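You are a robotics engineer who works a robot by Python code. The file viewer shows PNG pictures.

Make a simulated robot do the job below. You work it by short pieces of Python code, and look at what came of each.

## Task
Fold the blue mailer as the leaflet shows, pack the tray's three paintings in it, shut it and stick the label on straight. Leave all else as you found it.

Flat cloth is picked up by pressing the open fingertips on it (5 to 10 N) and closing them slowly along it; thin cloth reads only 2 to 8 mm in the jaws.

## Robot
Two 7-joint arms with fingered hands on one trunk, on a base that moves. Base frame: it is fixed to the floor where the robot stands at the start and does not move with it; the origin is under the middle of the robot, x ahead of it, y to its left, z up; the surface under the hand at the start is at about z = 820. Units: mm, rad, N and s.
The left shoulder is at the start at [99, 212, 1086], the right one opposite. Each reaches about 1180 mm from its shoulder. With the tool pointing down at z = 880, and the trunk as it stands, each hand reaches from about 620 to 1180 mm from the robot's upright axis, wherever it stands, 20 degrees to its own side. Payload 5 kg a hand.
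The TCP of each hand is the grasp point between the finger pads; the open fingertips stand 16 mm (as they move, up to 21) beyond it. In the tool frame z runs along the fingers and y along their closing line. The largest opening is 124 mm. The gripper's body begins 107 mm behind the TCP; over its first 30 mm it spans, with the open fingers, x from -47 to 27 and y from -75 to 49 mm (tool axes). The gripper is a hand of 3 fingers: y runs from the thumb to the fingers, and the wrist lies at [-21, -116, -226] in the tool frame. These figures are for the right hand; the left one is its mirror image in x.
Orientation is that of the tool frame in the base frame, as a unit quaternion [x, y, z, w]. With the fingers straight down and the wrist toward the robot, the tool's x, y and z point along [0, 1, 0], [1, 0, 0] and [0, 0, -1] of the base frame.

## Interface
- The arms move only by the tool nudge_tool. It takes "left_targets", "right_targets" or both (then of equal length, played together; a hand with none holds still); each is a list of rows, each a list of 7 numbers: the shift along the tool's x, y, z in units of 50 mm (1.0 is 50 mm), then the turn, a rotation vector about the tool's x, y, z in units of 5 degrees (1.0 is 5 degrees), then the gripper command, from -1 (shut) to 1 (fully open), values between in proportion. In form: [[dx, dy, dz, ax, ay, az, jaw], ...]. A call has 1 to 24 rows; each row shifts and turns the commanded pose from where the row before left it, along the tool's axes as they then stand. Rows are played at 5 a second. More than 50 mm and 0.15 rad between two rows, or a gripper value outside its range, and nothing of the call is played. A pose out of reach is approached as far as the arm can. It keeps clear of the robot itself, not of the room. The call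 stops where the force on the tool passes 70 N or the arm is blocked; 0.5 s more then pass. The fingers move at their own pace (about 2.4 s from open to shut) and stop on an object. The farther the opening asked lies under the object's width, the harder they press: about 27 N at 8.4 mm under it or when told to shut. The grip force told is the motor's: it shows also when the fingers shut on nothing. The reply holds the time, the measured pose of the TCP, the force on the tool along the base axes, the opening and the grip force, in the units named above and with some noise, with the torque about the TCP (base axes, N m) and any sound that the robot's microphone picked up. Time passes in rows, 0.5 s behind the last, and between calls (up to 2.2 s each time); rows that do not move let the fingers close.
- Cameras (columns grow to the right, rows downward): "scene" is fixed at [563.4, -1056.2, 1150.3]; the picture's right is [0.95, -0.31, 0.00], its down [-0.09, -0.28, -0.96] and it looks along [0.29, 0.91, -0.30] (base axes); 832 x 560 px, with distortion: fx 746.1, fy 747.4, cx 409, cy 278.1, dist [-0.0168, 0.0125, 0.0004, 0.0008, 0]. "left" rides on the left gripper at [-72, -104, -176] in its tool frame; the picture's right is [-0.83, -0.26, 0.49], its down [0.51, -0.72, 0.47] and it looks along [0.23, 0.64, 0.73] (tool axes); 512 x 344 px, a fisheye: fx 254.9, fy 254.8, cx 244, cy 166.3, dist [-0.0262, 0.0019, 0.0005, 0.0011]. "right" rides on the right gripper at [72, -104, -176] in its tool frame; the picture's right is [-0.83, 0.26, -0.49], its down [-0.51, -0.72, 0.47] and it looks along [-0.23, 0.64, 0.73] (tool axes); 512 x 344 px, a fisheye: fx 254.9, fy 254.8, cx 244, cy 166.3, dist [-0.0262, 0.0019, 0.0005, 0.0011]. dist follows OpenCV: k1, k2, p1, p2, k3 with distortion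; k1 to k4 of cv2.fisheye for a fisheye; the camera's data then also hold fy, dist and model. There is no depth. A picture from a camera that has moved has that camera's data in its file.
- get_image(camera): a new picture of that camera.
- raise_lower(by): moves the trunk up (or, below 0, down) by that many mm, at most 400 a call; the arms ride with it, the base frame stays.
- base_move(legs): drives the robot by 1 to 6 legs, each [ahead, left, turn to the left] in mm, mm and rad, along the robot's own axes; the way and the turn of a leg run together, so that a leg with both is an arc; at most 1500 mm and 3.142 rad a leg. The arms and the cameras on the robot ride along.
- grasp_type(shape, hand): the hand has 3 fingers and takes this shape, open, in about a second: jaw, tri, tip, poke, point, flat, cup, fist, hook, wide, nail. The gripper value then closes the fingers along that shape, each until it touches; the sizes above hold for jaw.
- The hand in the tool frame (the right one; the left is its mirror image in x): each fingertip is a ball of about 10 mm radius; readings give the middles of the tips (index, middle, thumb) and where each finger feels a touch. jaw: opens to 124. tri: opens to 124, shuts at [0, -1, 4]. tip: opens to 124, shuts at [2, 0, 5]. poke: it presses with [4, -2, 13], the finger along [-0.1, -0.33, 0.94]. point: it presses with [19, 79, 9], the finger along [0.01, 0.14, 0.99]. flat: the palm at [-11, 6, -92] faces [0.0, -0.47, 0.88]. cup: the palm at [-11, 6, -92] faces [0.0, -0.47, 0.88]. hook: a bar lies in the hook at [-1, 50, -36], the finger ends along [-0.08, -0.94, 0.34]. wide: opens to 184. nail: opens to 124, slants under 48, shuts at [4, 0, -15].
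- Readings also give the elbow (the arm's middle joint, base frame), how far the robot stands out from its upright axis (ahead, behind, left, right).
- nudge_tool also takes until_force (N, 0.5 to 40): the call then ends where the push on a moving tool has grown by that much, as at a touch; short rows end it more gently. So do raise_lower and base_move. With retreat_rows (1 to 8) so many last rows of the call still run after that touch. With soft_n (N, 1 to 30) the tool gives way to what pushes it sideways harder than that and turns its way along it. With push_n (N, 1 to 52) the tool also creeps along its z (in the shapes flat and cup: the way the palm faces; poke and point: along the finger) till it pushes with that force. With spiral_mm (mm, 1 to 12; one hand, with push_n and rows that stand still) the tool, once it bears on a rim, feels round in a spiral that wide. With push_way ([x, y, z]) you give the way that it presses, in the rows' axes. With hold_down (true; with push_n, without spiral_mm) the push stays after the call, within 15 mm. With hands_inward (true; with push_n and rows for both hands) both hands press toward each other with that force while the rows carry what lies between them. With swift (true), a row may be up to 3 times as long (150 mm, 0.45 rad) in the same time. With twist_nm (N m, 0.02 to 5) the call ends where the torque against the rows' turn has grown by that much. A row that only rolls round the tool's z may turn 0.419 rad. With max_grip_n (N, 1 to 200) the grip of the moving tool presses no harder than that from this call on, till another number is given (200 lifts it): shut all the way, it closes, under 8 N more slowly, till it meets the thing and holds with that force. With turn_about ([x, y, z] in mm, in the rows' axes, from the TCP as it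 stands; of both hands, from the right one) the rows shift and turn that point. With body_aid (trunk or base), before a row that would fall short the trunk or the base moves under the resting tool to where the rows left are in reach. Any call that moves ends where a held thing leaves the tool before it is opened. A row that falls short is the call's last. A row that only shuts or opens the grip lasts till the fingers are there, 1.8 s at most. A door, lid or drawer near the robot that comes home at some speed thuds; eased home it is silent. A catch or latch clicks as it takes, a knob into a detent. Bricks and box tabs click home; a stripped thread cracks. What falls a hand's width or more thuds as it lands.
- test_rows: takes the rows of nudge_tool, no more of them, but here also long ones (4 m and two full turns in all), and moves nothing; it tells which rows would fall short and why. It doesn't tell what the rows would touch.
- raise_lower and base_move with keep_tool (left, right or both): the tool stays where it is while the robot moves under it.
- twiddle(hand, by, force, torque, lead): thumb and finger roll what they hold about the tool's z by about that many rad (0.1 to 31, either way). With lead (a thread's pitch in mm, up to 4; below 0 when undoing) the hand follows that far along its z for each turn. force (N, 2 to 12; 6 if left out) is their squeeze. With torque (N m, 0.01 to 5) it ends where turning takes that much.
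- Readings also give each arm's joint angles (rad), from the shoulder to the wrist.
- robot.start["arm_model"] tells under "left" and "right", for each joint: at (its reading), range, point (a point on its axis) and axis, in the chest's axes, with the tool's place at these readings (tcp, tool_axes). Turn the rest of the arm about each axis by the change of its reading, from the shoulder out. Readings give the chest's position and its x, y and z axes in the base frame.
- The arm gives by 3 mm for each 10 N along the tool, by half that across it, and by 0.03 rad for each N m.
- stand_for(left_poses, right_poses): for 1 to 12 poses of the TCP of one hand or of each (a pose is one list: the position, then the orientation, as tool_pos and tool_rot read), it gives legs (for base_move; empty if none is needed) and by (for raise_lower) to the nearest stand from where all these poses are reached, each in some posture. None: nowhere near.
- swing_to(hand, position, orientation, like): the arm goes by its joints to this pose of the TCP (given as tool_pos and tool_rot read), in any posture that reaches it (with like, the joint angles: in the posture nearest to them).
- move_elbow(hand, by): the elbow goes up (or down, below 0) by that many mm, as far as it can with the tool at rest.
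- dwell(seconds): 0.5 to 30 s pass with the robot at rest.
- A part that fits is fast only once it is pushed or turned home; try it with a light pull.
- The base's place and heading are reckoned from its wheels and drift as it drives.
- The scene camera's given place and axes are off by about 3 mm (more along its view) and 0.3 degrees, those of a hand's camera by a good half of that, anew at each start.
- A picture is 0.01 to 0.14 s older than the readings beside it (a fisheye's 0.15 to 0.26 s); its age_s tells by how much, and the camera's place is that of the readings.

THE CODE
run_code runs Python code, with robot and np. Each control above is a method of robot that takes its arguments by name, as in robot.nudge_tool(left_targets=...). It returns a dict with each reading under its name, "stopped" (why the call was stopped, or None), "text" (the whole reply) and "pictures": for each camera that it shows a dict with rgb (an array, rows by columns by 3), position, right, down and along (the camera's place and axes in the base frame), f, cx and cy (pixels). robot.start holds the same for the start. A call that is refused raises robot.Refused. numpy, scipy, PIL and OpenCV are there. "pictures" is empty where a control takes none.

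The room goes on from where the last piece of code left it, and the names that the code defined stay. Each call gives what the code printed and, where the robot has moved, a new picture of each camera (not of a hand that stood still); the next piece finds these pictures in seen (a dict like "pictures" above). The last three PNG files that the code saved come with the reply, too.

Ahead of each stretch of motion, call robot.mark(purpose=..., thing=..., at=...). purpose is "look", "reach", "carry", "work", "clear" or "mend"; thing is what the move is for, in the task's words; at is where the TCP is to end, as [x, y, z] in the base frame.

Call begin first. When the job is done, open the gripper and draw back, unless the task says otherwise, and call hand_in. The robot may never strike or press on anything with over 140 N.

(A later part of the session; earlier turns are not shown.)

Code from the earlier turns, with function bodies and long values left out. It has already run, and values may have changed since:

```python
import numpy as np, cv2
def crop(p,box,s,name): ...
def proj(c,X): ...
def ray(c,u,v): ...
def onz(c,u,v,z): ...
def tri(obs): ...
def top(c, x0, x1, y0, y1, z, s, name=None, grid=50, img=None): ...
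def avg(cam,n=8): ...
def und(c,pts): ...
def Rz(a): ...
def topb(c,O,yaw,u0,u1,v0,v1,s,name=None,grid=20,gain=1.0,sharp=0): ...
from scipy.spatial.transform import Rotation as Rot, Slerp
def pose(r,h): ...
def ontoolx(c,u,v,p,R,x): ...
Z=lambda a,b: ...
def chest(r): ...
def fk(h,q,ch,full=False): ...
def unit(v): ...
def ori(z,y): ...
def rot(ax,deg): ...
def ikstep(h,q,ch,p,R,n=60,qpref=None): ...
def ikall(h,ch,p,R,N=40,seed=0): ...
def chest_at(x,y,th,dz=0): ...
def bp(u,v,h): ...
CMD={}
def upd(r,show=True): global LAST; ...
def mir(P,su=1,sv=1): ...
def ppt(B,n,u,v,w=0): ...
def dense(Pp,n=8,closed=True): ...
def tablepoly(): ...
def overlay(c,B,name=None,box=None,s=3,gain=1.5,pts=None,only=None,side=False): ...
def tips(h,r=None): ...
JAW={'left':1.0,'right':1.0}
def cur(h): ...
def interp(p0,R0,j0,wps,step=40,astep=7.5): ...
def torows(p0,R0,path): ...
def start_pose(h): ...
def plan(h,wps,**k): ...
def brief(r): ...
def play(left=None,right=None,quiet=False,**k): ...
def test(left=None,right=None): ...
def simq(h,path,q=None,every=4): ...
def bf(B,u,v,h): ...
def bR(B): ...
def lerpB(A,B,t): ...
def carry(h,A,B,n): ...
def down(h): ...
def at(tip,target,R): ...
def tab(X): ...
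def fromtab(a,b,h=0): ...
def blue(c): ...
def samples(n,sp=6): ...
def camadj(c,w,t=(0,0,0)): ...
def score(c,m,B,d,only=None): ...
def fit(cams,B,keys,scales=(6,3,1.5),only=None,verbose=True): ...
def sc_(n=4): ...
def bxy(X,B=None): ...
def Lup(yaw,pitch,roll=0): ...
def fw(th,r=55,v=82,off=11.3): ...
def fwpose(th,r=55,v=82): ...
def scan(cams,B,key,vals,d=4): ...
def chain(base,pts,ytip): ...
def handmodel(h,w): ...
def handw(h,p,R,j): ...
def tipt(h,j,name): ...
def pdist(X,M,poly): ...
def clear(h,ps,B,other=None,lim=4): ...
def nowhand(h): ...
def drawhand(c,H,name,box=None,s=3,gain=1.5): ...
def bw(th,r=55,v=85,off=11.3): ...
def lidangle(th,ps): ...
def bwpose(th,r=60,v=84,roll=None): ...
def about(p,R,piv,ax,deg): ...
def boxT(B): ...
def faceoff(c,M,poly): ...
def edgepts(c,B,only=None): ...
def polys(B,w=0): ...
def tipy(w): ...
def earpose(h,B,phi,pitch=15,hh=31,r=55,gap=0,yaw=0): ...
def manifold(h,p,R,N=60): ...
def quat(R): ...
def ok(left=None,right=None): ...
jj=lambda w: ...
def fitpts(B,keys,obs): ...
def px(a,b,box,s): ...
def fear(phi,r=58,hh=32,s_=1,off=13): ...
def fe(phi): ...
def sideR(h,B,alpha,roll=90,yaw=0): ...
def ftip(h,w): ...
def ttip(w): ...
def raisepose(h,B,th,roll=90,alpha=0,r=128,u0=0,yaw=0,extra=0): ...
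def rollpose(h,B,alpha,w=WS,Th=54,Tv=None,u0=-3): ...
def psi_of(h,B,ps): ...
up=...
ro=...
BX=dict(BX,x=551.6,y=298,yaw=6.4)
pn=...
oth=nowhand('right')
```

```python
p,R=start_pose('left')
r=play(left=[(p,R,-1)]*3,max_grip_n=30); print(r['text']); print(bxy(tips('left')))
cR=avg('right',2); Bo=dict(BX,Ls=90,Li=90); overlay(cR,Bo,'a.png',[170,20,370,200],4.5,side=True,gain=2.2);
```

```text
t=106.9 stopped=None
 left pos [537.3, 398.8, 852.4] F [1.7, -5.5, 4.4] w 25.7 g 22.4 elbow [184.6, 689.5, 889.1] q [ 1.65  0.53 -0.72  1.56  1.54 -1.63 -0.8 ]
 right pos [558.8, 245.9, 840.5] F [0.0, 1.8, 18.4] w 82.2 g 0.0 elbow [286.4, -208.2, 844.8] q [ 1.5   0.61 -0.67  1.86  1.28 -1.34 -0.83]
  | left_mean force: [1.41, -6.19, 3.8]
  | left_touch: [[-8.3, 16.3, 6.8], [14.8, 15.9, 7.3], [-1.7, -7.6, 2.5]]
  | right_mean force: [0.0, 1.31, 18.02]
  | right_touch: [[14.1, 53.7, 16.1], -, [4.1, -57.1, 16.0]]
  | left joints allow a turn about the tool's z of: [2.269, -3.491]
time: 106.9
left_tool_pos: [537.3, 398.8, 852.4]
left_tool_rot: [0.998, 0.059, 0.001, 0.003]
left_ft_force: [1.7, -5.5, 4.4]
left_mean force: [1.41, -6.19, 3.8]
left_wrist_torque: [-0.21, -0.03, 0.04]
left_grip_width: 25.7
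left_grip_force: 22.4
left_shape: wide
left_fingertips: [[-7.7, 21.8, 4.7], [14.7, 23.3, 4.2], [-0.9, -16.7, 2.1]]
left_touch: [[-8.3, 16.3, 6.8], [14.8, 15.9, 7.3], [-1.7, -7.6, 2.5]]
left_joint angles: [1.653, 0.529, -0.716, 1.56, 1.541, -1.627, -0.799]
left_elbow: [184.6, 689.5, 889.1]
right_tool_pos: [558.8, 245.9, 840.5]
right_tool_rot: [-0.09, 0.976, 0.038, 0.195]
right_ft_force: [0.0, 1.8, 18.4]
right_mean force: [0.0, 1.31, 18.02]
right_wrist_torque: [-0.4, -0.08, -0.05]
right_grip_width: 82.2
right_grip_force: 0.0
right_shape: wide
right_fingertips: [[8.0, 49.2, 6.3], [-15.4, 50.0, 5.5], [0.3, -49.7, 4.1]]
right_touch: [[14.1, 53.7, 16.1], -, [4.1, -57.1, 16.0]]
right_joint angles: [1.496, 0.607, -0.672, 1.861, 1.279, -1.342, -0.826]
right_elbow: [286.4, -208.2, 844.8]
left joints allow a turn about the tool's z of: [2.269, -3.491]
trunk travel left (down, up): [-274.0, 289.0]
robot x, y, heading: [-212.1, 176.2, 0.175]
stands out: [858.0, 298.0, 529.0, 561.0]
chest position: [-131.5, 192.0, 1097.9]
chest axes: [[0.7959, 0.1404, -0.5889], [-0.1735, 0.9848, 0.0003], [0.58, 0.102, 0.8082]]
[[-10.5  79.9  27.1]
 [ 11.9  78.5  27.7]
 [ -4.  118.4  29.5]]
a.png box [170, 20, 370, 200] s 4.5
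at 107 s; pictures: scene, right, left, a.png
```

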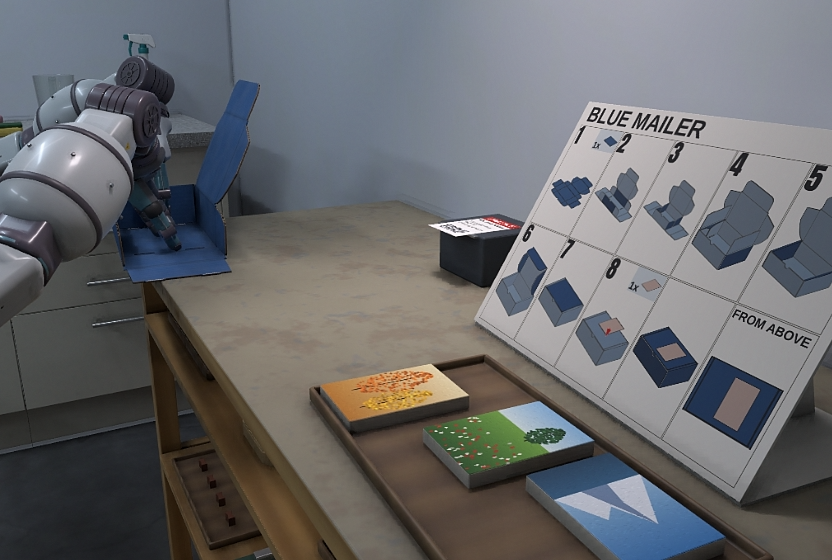

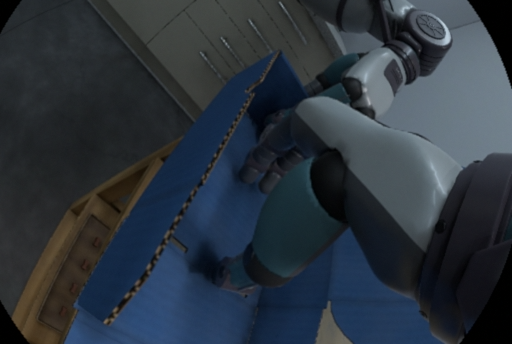

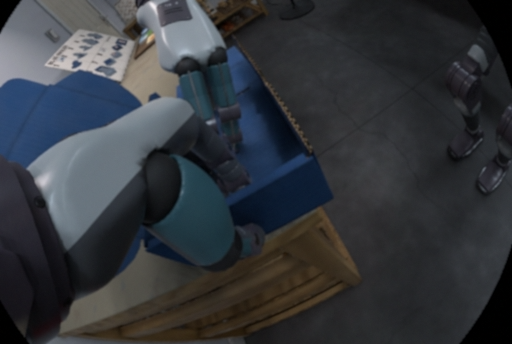

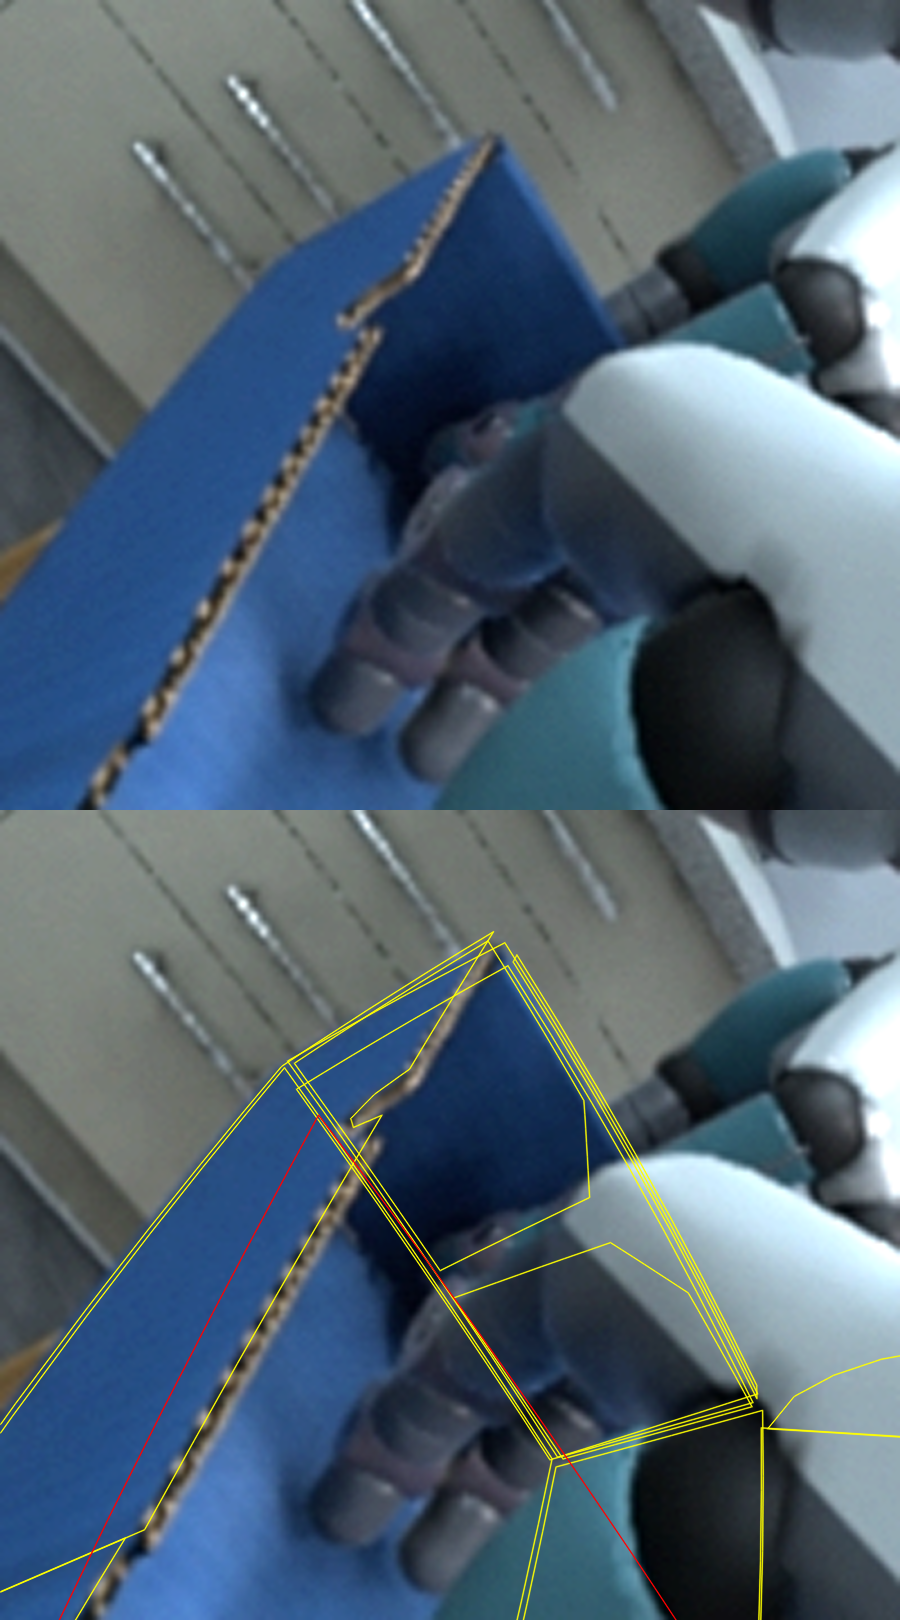

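```python
cR=avg('right',12); cL=avg('left',12); cS=sc_(12)
def gam(c,g=0.55): o=dict(c); o['rgb']=(255*(c['rgb']/255.)**g).astype(np.uint8); return o
crop(gam(cR),(225,40,325,160),9,'a.png'); crop(gam(cL),(215,125,345,255),8,'b.png'); crop(gam(cS),(120,165,230,265),9,'c.png')
for q in [(246.7,114.4),(250,120),(254,128)]: print(bxy(onz(cR,*q,822.5)))
```

```text
[-33.2  78.    1.8]
[-25.4  76.6   1.8]
[-15.1  73.4   1.8]
at 107 s; pictures: a.png, b.png, c.png
```

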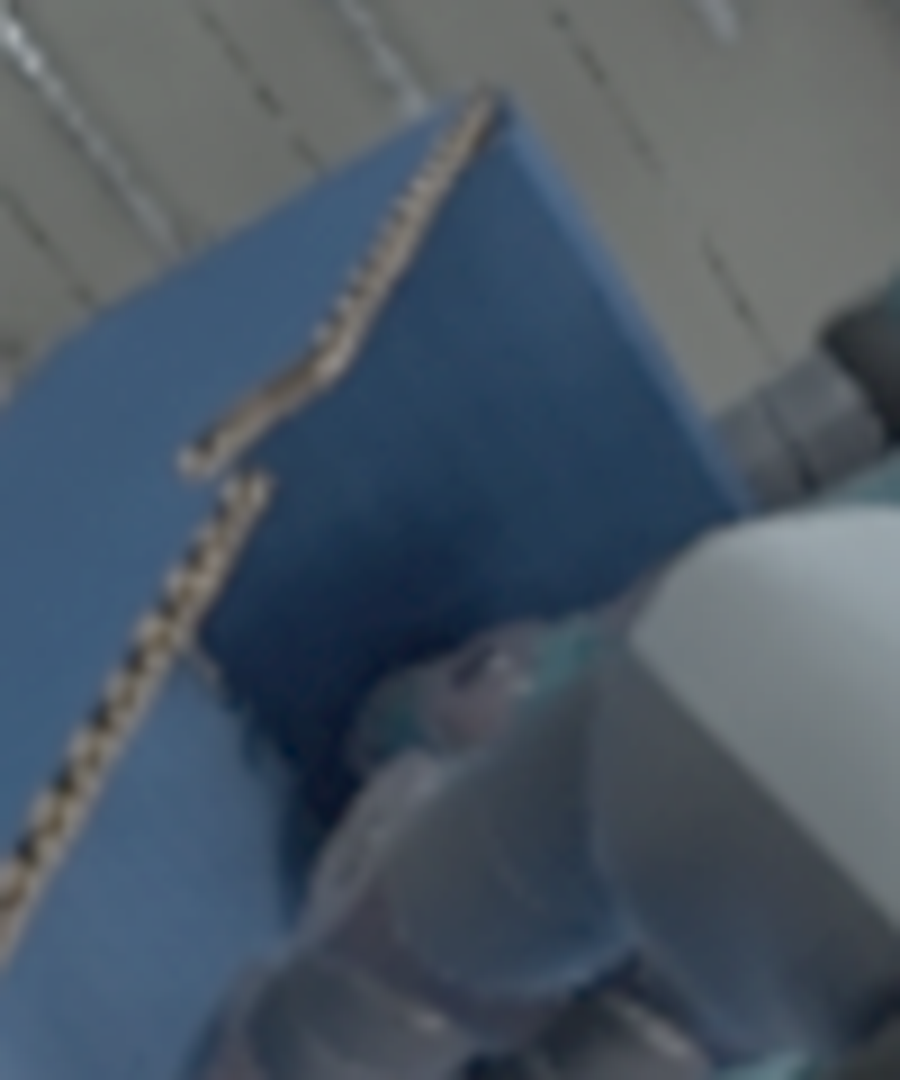

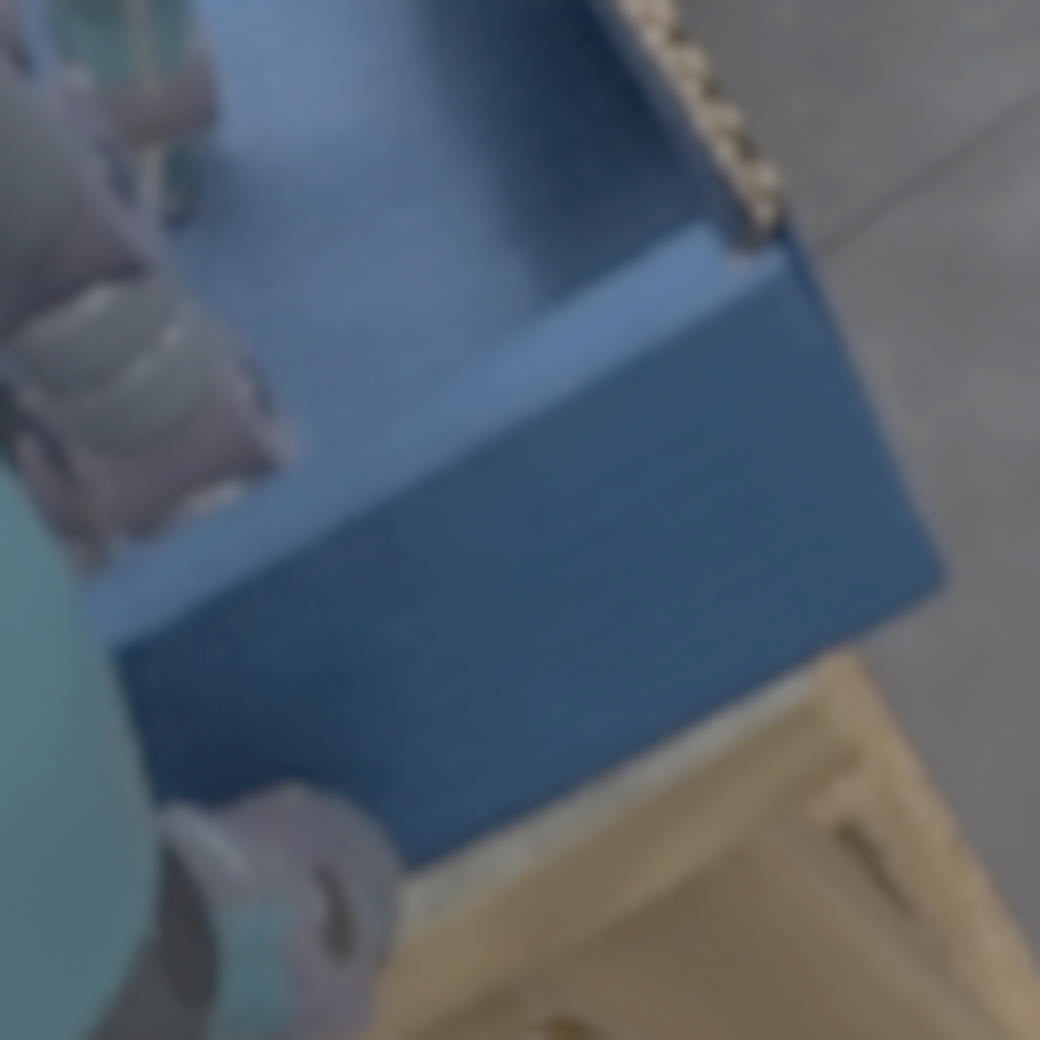

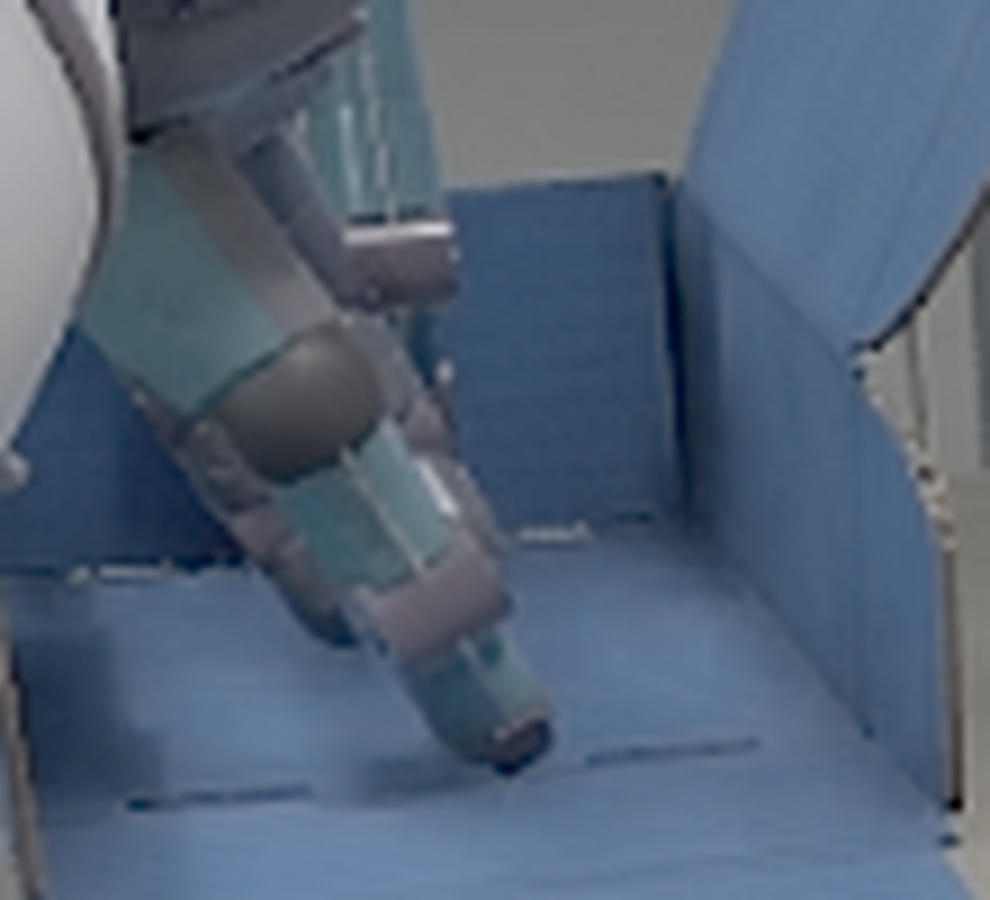

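```python
p,R=start_pose('left'); u_=bR(BX)[:,0]; v_=bR(BX)[:,1]; piv=bf(BX,0,99,27)
pl=[]
for t in (0.25,0.5,0.75,1,1,1):
    a,b=about(p,R,piv,u_,-12*t); pl.append((a+[0,0,2.0*t],b,-1))
r=play(left=pl,max_grip_n=200); print(bxy(tips('left')),r['left_wrist_torque'])
cR=avg('right',4); cS=sc_(6); crop(gam(cR),(225,40,325,160),7,'a.png'); crop(gam(cS),(120,165,230,265),8,'c.png')
```

```text
t=108.6 stopped=None
 left pos [536.5, 403.4, 852.0] F [-1.6, 4.6, 1.0] w 14.9 g 27.7 elbow [159.7, 698.5, 861.2] q [ 1.57  0.55 -0.62  1.54  1.67 -1.54 -0.88]
 right pos [558.9, 246.3, 840.3] F [-0.5, 0.3, 18.6] w 81.6 g 0.1 elbow [291.4, -206.5, 844.1] q [ 1.49  0.61 -0.67  1.86  1.28 -1.34 -0.83]
  | left_mean force: [-0.67, 4.1, 0.45]
  | left_touch: [[-8.1, 7.5, 1.8], [15.0, 6.8, 0.2], [-1.7, -2.7, 2.1]]
  | right_mean force: [-0.64, -0.3, 18.05]
  | right_touch: [[13.3, 52.6, 16.7], -, [3.8, -58.2, 14.5]]
  | left joints allow a turn about the tool's z of: [2.269, -3.665]
[[-11.5  93.   29.2]
 [ 11.5  91.1  31.4]
 [ -4.1 116.2  27.9]] [0.01, 0.01, 0.0]
at 109 s; pictures: scene, left, a.png, c.png
```

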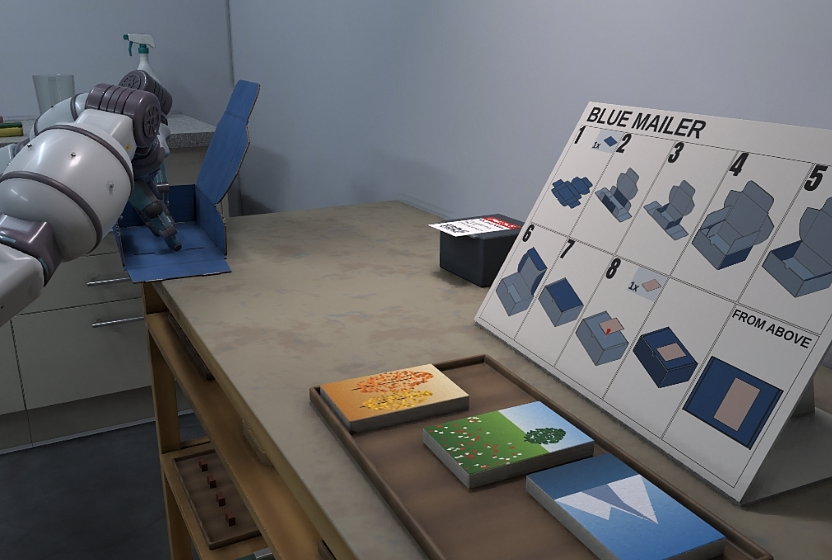

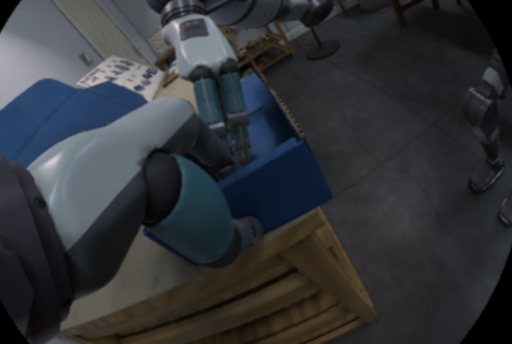

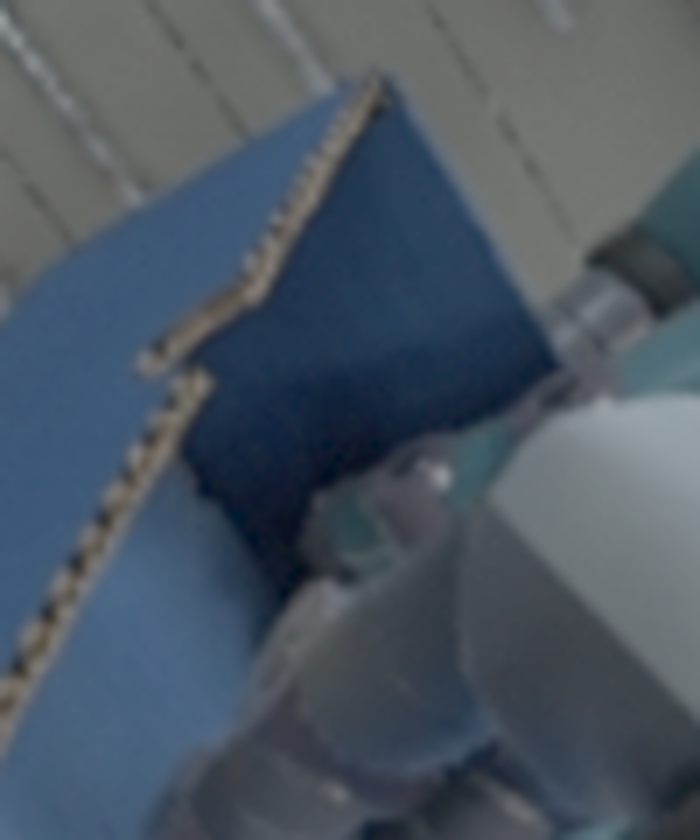

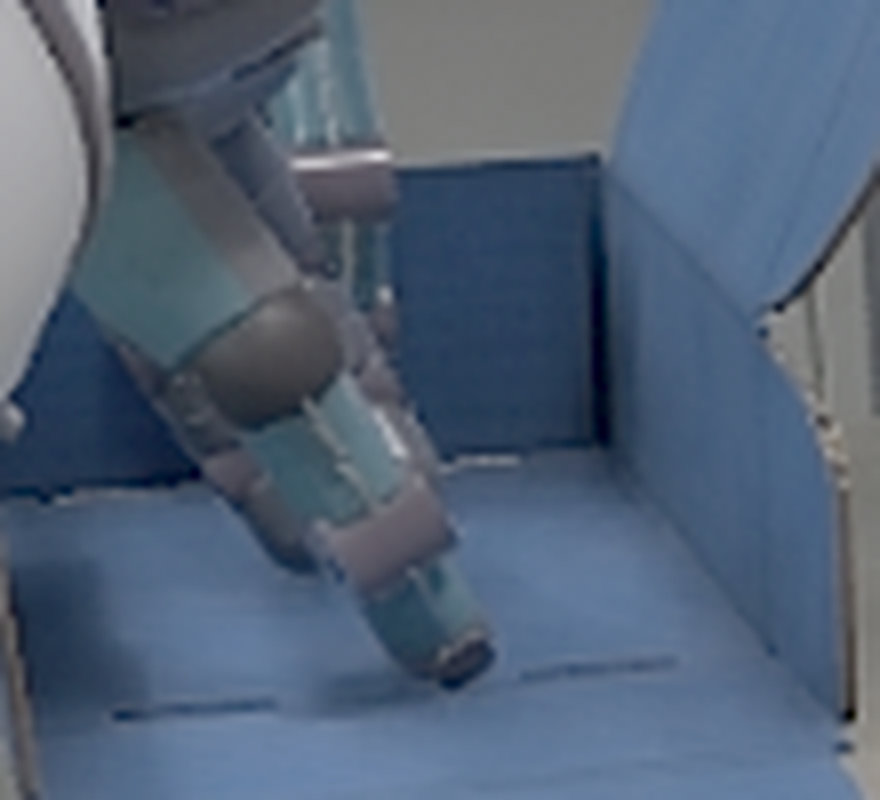

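```python
print(r['text'].split('chest axes')[1])
p,R=start_pose('left'); piv=bf(BX,0,104.3,29)
pl=[]
for t in (0.25,0.5,0.75,1,1,1):
    a,b=about(p,R,piv,u_,13*t); pl.append((a-[0,0,2.5*t]+v_*1.0*t,b,-1))
r=play(left=pl); print(bxy(tips('left')),r['left_wrist_torque']); print(r['text'].split('chest axes')[1])
cR=avg('right',4); cS=sc_(6); crop(gam(cR),(225,40,325,160),7,'a.png'); crop(gam(cS),(120,165,230,265),8,'c.png')
```

```text
: [[0.7958, 0.14, -0.5892], [-0.1736, 0.9848, -0.0004], [0.5802, 0.1026, 0.808]]
t=110.1 stopped=None
 left pos [538.0, 402.5, 852.8] F [0.0, 0.9, 4.5] w 12.5 g 27.4 elbow [183.9, 690.8, 891.9] q [ 1.66  0.54 -0.73  1.56  1.54 -1.62 -0.79]
 right pos [558.6, 247.1, 840.3] F [-0.4, 1.8, 15.8] w 80.8 g 0.2 elbow [289.2, -205.5, 843.6] q [ 1.49  0.61 -0.67  1.86  1.28 -1.34 -0.82]
  | left_mean force: [0.0, 0.33, 6.11]
  | left_touch: [[-7.8, 6.4, 4.2], [15.8, 6.2, 3.5], [-1.0, -3.0, 1.7]]
  | right_mean force: [-0.92, 1.25, 16.97]
  | right_touch: [[13.6, 55.1, 14.9], -, [3.9, -58.0, 14.7]]
  | left joints allow a turn about the tool's z of: [2.269, -3.491]
  | heard: click, click
[[-10.   92.7  27.1]
 [ 14.2  91.5  29.4]
 [ -1.1 116.2  29.9]] [-0.08, 0.02, 0.0]
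: [[0.7959, 0.1401, -0.589], [-0.1736, 0.9848, -0.0003], [0.58, 0.1025, 0.8081]]
heard: click, click
at 110 s; pictures: scene, left, a.png, c.png
```

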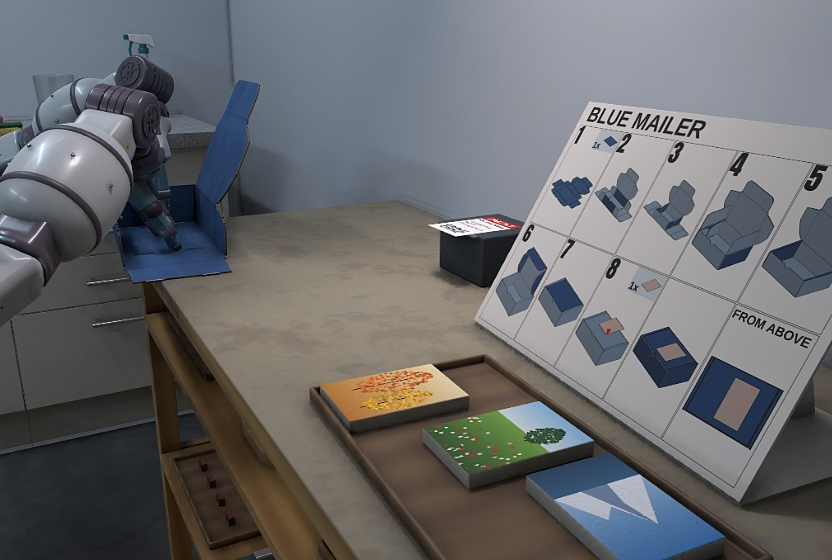

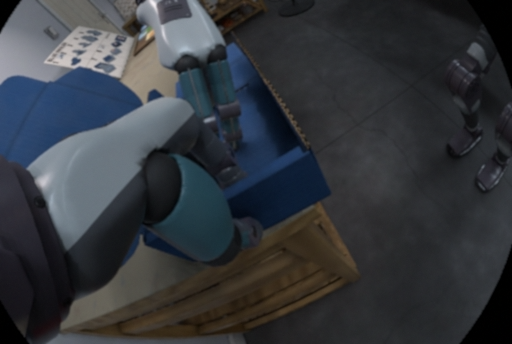

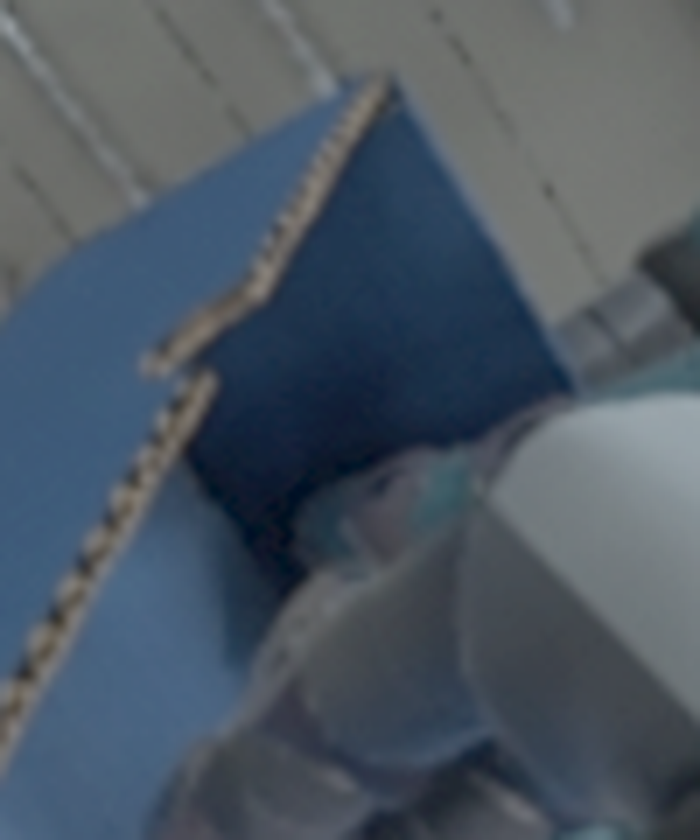

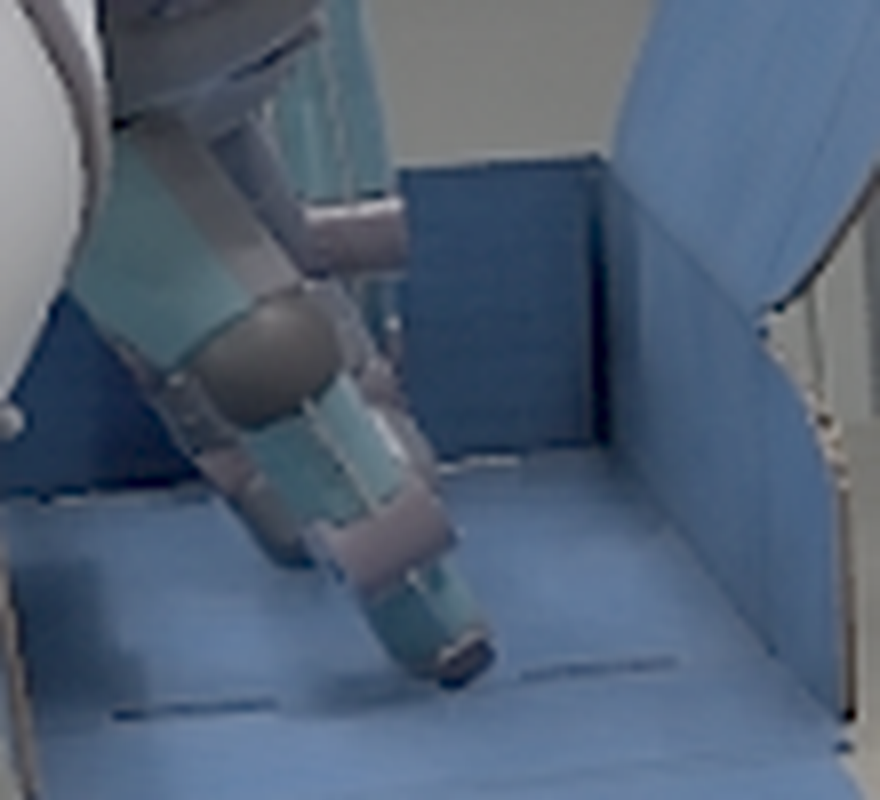

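```python
BX=dict(BX,L=90,Ls=90,Li=90,FL=91,BL=91,F=87,B=87.5)
cR=avg('right',2); cL=avg('left',2); cS=sc_(); BX=fit([cR,cL,cS],BX,['x','y','yaw','F','B','D'],(2,1.2)); u_=bR(BX)[:,0]; v_=bR(BX)[:,1]
CMD.pop('right',None); pr,Rr_=cur('right')
ReR=sideR('right',BX,15,0); Rm=Rr_@Rot.from_rotvec(0.3*Rot.from_matrix(Rr_.T@ReR).as_rotvec()).as_matrix()
pa=plan('right',[(pr+[0,0,22],Rr_,JAW['right'],22),(bf(BX,10,-150,55),Rr_,JAW['right'],45),(bf(BX,5,-235,55),Rm,0.3),(at([0,0,-19],bf(BX,-5,-225,42),ReR),ReR,1.0)])
for i,ps in enumerate(pa):
    c_=clear('right',ps,BX,nowhand('left'),lim=8)
    if c_: print(i,c_)
print(len(pa),ok(right=pa)); q=simq('right',pa)
```

```text
{'x': 551.6, 'y': 296.3, 'yaw': 6.2, 'F': 88.1, 'B': 87.8, 'D': -22.7} score 315
15 ['middletip-BR 8']
22 True
0 [ 1.53  0.6  -0.67  1.87  1.29 -1.37 -0.8 ] elbow(table) [-287. -564.   34.] err 0.000
4 [ 1.46  0.76 -0.53  1.82  1.48 -1.38 -0.89] elbow(table) [-335. -627.   48.] err 0.000
8 [ 1.36  0.82 -0.39  1.73  1.67 -1.33 -0.69] elbow(table) [-374. -652.   37.] err 0.000
12 [ 1.23  0.83 -0.3   1.7   1.77 -1.2  -0.37] elbow(table) [-406. -656.   13.] err 0.000
16 [ 1.08  0.83 -0.23  1.75  1.81 -1.    0.02] elbow(table) [-447. -659.  -15.] err 0.000
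20 [ 0.93  0.85 -0.2   1.85  1.75 -0.74  0.51] elbow(table) [-495. -667.  -30.] err 0.000
21 [ 0.89  0.86 -0.21  1.88  1.7  -0.67  0.66] elbow(table) [-506. -671.  -30.] err 0.000
at 110 s; pictures: scene
```

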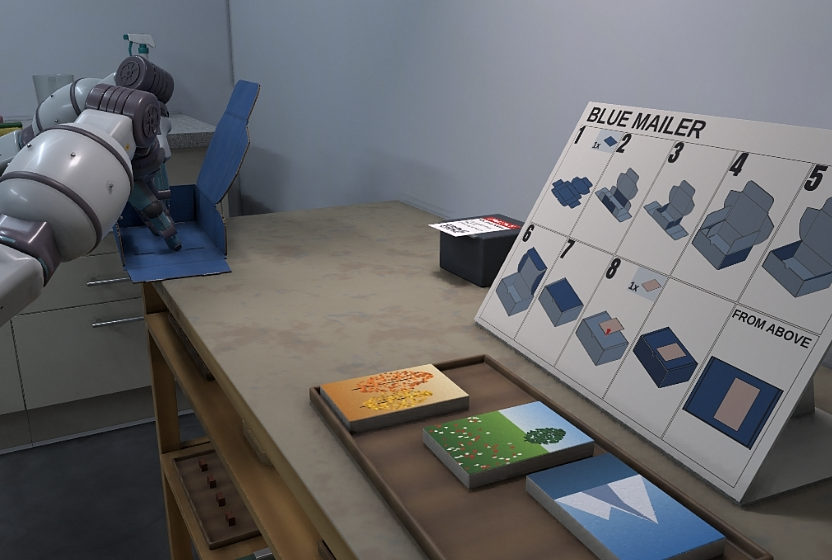

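```python
pa=plan('right',[(pr+[0,0,26],Rr_,JAW['right'],26),(bf(BX,10,-150,60),Rr_,JAW['right'],45),(bf(BX,5,-240,60),Rm,0.3),(at([0,0,-19],bf(BX,-5,-228,47),ReR),ReR,1.0)])
robot.mark(purpose='reach',thing='right ears of the blue mailer',at=list(map(float,bf(BX,-5,-180,36))))
r=play(right=pa); CMD.pop('right',None); print(bxy(tips('right')),bxy(tips('left')))
cR=avg('right',3); cL=avg('left',2); cS=sc_(); BX=fit([cR,cL,cS],BX,['x','y','yaw','F','B','D'],(3,2,1.2))
overlay(cR,BX,'a.png',[0,0,400,344],3); overlay(cS,BX,'b.png',[80,70,310,300],4);
```

```text
t=115.1 stopped=None
 left pos [538.7, 402.6, 852.1] F [-0.7, -1.1, 6.9] w 12.3 g 26.8 elbow [186.7, 688.8, 892.7] q [ 1.67  0.54 -0.73  1.56  1.54 -1.63 -0.79]
 right pos [572.1, 85.5, 853.0] F [0.0, -0.5, -0.1] w 170.9 g 0.0 elbow [100.6, -347.6, 792.4] q [ 0.89  0.87 -0.22  1.87  1.73 -0.67  0.65]
  | left_touch: [[-8.4, 6.6, 3.6], [15.8, 5.5, 2.9], [-1.1, -3.2, 2.3]]
  | right joints allow a turn about the tool's z of: [2.967, -3.316]
  | heard: click, click
[[  93.4 -222.7   44. ]
 [  94.9 -228.8   19.7]
 [-100.8 -225.3   36.2]] [[-10.   94.1  26.4]
 [ 14.8  93.1  28.6]
 [ -2.5 117.1  29.4]]
{'x': 551.7, 'y': 298.1, 'yaw': 5.9, 'F': 88.5, 'B': 87.3, 'D': -22.1} score 398
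a.png box [0, 0, 400, 344] s 3
b.png box [80, 70, 310, 300] s 4
at 115 s; pictures: scene, right, a.png, b.png
```

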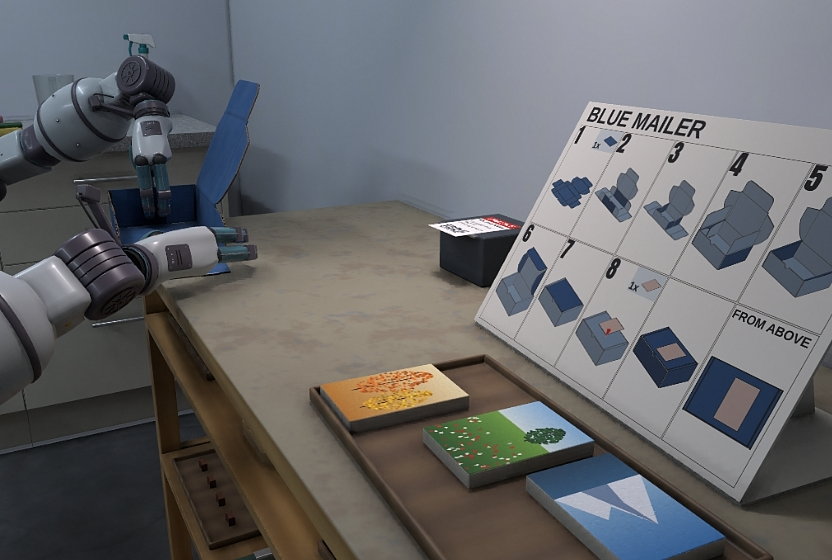

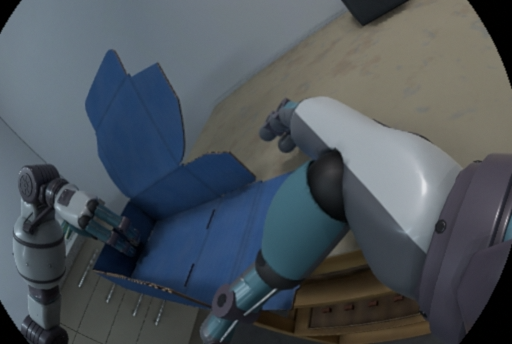

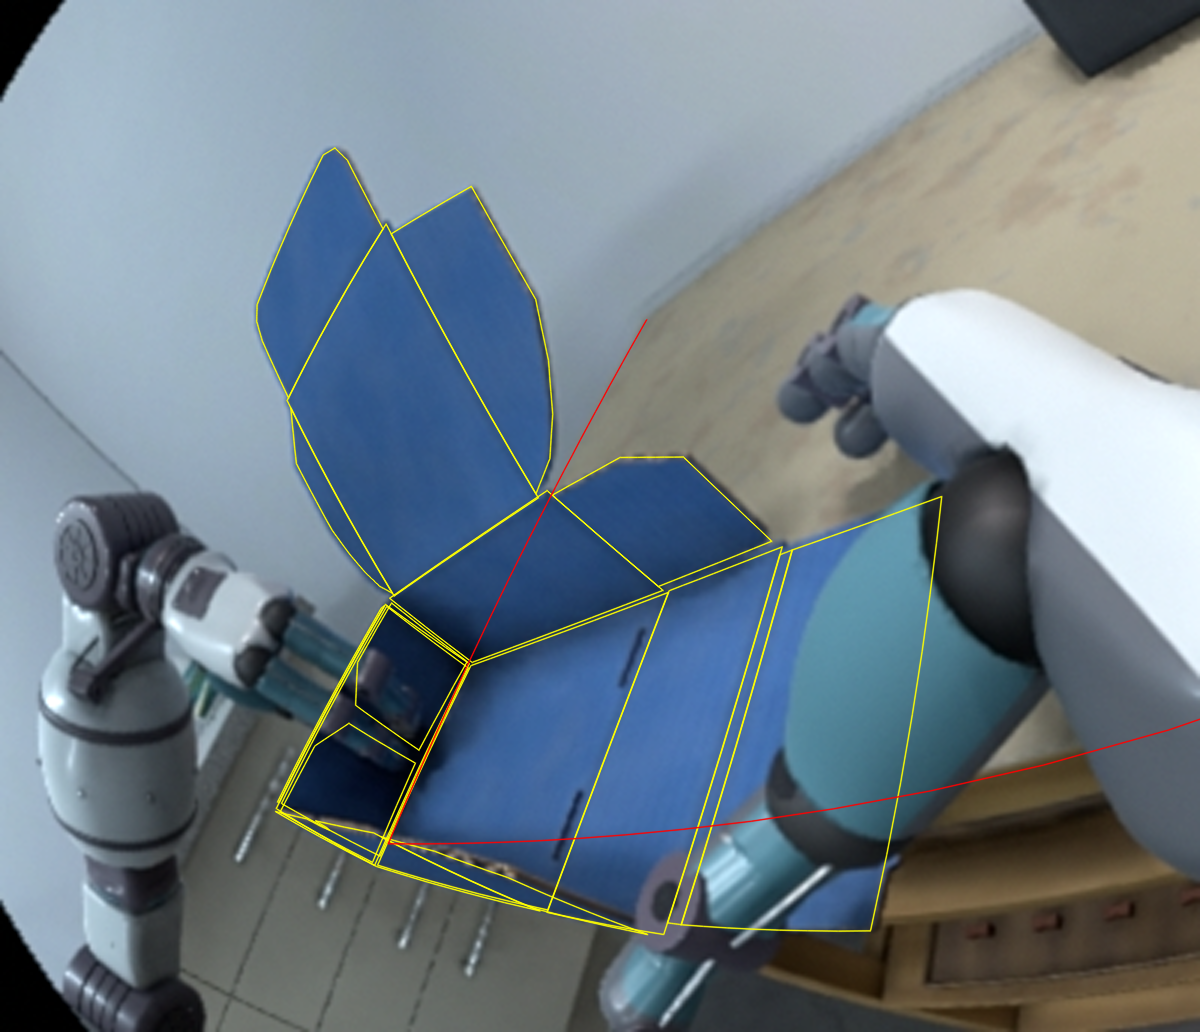

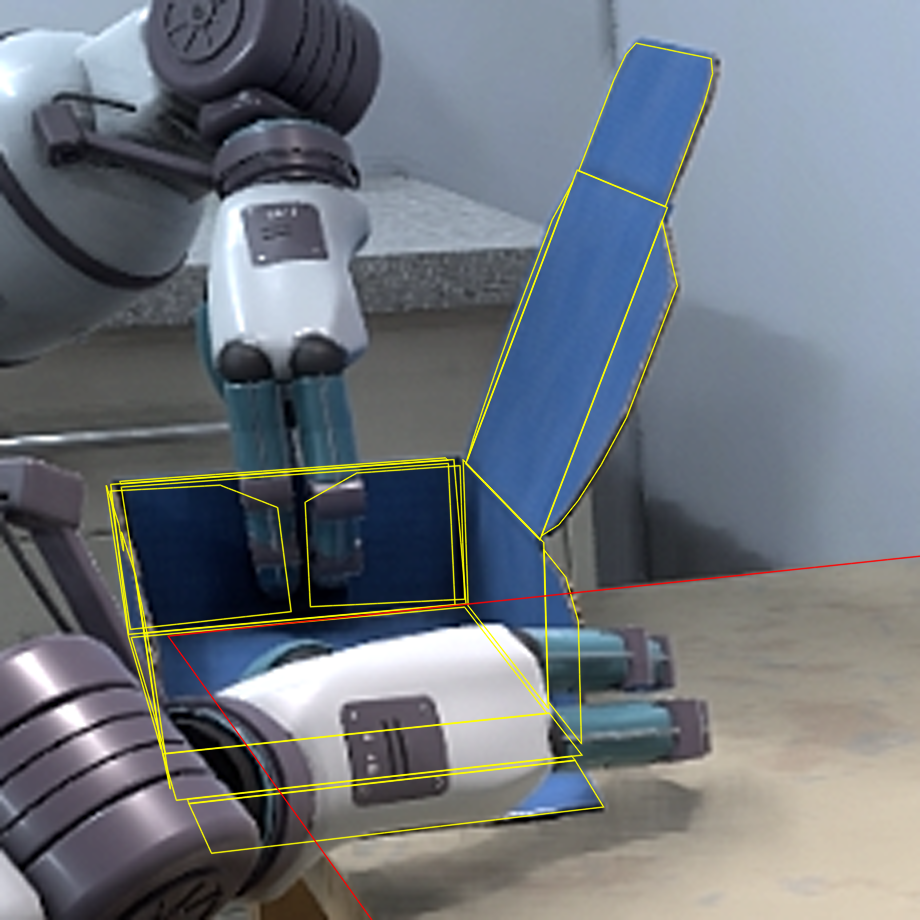

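```python
BX=dict(BX,x=551.6,y=297.6,yaw=6.0); u_=bR(BX)[:,0]; v_=bR(BX)[:,1]; ReR=sideR('right',BX,15,0)
def earR(w,vv,uu=0,hh=33,yaw=0):
    y_,z_=tipy(w); Rr=sideR('right',BX,15,0,yaw); return (at([0,0,z_],bf(BX,uu,-vv,hh),Rr),Rr,jj(w))
pa=plan('right',[earR(184,167,-5)+(25,)])
p1=earR(104,158)
robot.mark(purpose='work',thing='right ears of the blue mailer',at=list(map(float,earR(40,73)[0])))
pa+=[(p1[0],ReR,jj(184)),p1]
print(bxy(pa[-3][0]),bxy(p1[0]),clear('right',pa[-2],BX),clear('right',pa[-3],BX))
if ok(right=pa+[earR(40,150),earR(40,73)]):
    r=play(right=pa); print(bxy(tips('right')))
    cR=avg('right',2); overlay(cR,dict(BX,FR=30,BR=30),'a.png',[0,0,400,344],3);
```

```text
[  -5.  -148.6   28.1] [   0.  -162.4   34.2] [] ['index-BR 4', 'thumb-FR 2']
t=118.4 stopped=None
 left pos [538.5, 402.7, 851.8] F [-2.6, 0.2, 7.9] w 12.9 g 27.7 elbow [185.9, 688.6, 891.0] q [ 1.66  0.54 -0.73  1.56  1.54 -1.63 -0.8 ]
 right pos [569.2, 136.6, 855.7] F [-0.1, -0.3, 0.9] w 116.9 g 22.0 elbow [116.7, -337.0, 789.0] q [ 0.95  0.84 -0.31  1.91  1.57 -0.62  0.8 ]
  | left_touch: [[-8.5, 5.2, 4.6], [15.5, 6.2, 2.0], [-1.1, -3.5, 1.6]]
  | right_touch: [[9.9, 45.4, 13.0], -, [1.5, -57.2, 5.4]]
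  | right joints allow a turn about the tool's z of: [2.618, -3.316]
[[  52.5 -152.5   40. ]
 [  55.1 -161.3   18. ]
 [ -65.  -159.8   34.9]]
a.png box [0, 0, 400, 344] s 3
at 119 s; pictures: scene, right, a.png
```

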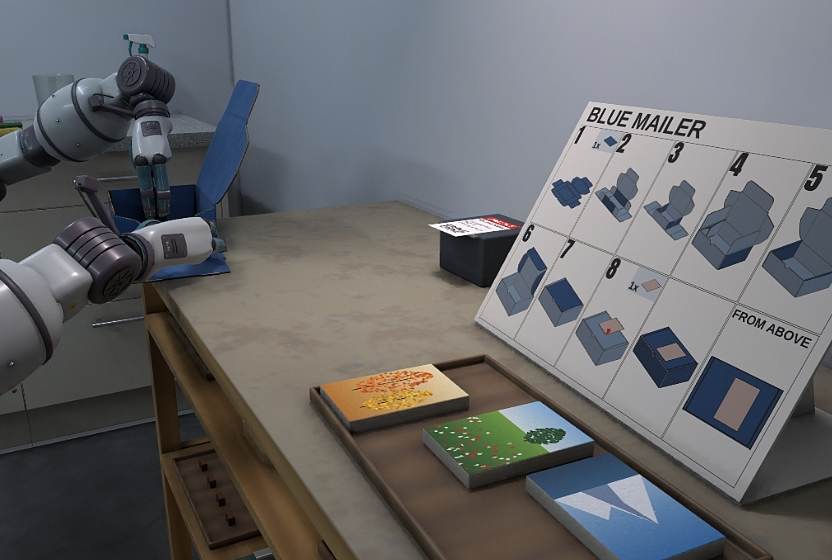

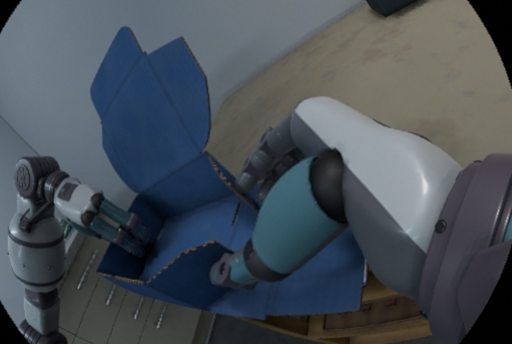

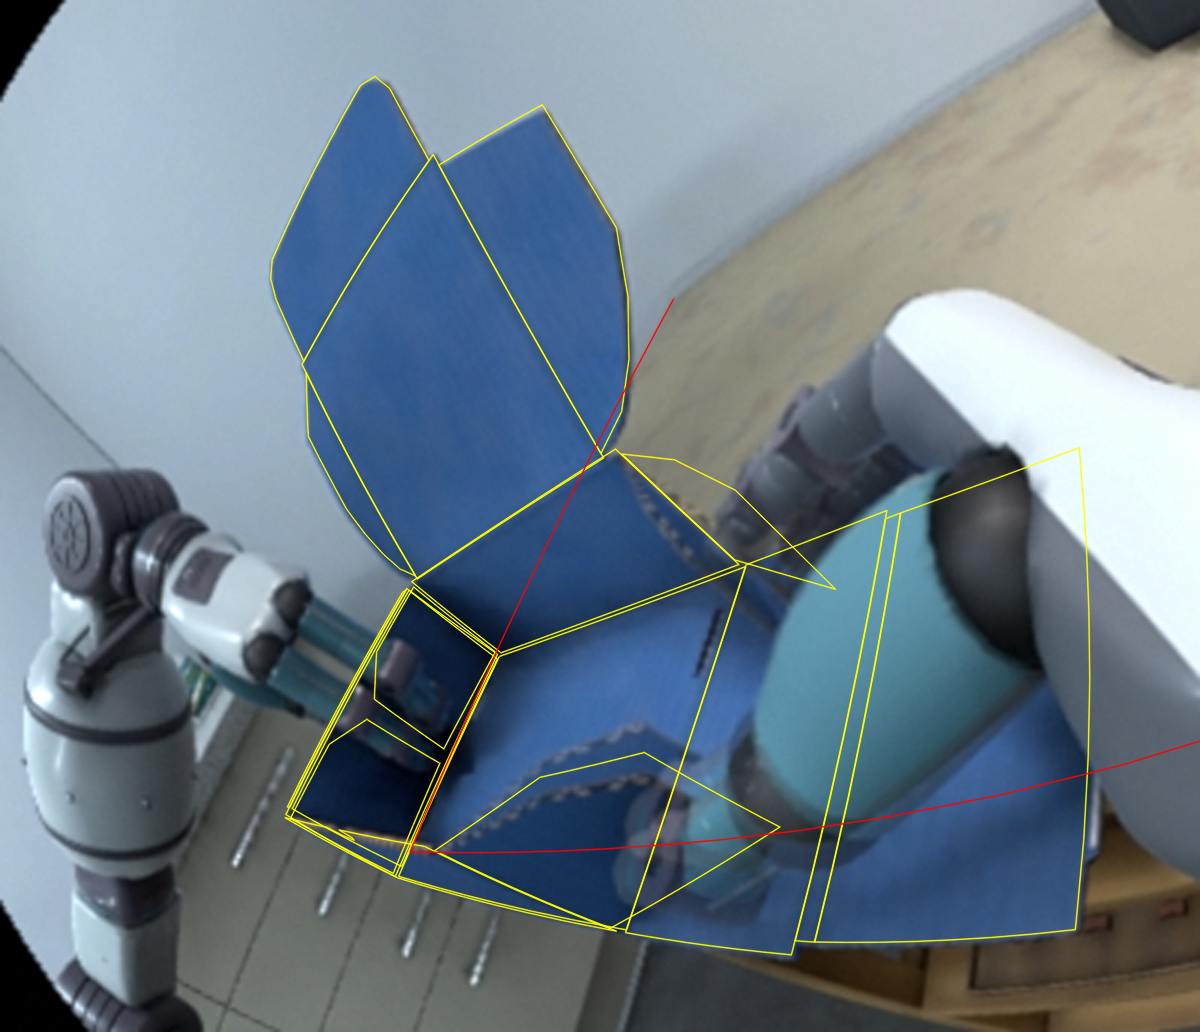

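```python
cR=avg('right',2); cL=avg('left',2); cS=sc_()
Bo=scan([cR],BX,'FR',np.arange(20,90,4.),3); Bo=scan([cR],Bo,'BR',np.arange(20,90,4.),3); Bo=fit([cR,cL],Bo,['FR','BR','F','B'],(3,1.5))
overlay(cR,Bo,'a.png',[0,0,400,344],2.4,side=True,pts=tips('right')); overlay(cL,Bo,'b.png',[100,0,400,250],3,side=True);
```

```text
{'FR': 35.7, 'BR': 48.0, 'F': 88.9, 'B': 87.2} score 297
a.png box [0, 0, 400, 344] s 2.4
b.png box [100, 0, 400, 250] s 3
at 119 s; pictures: a.png, b.png
```

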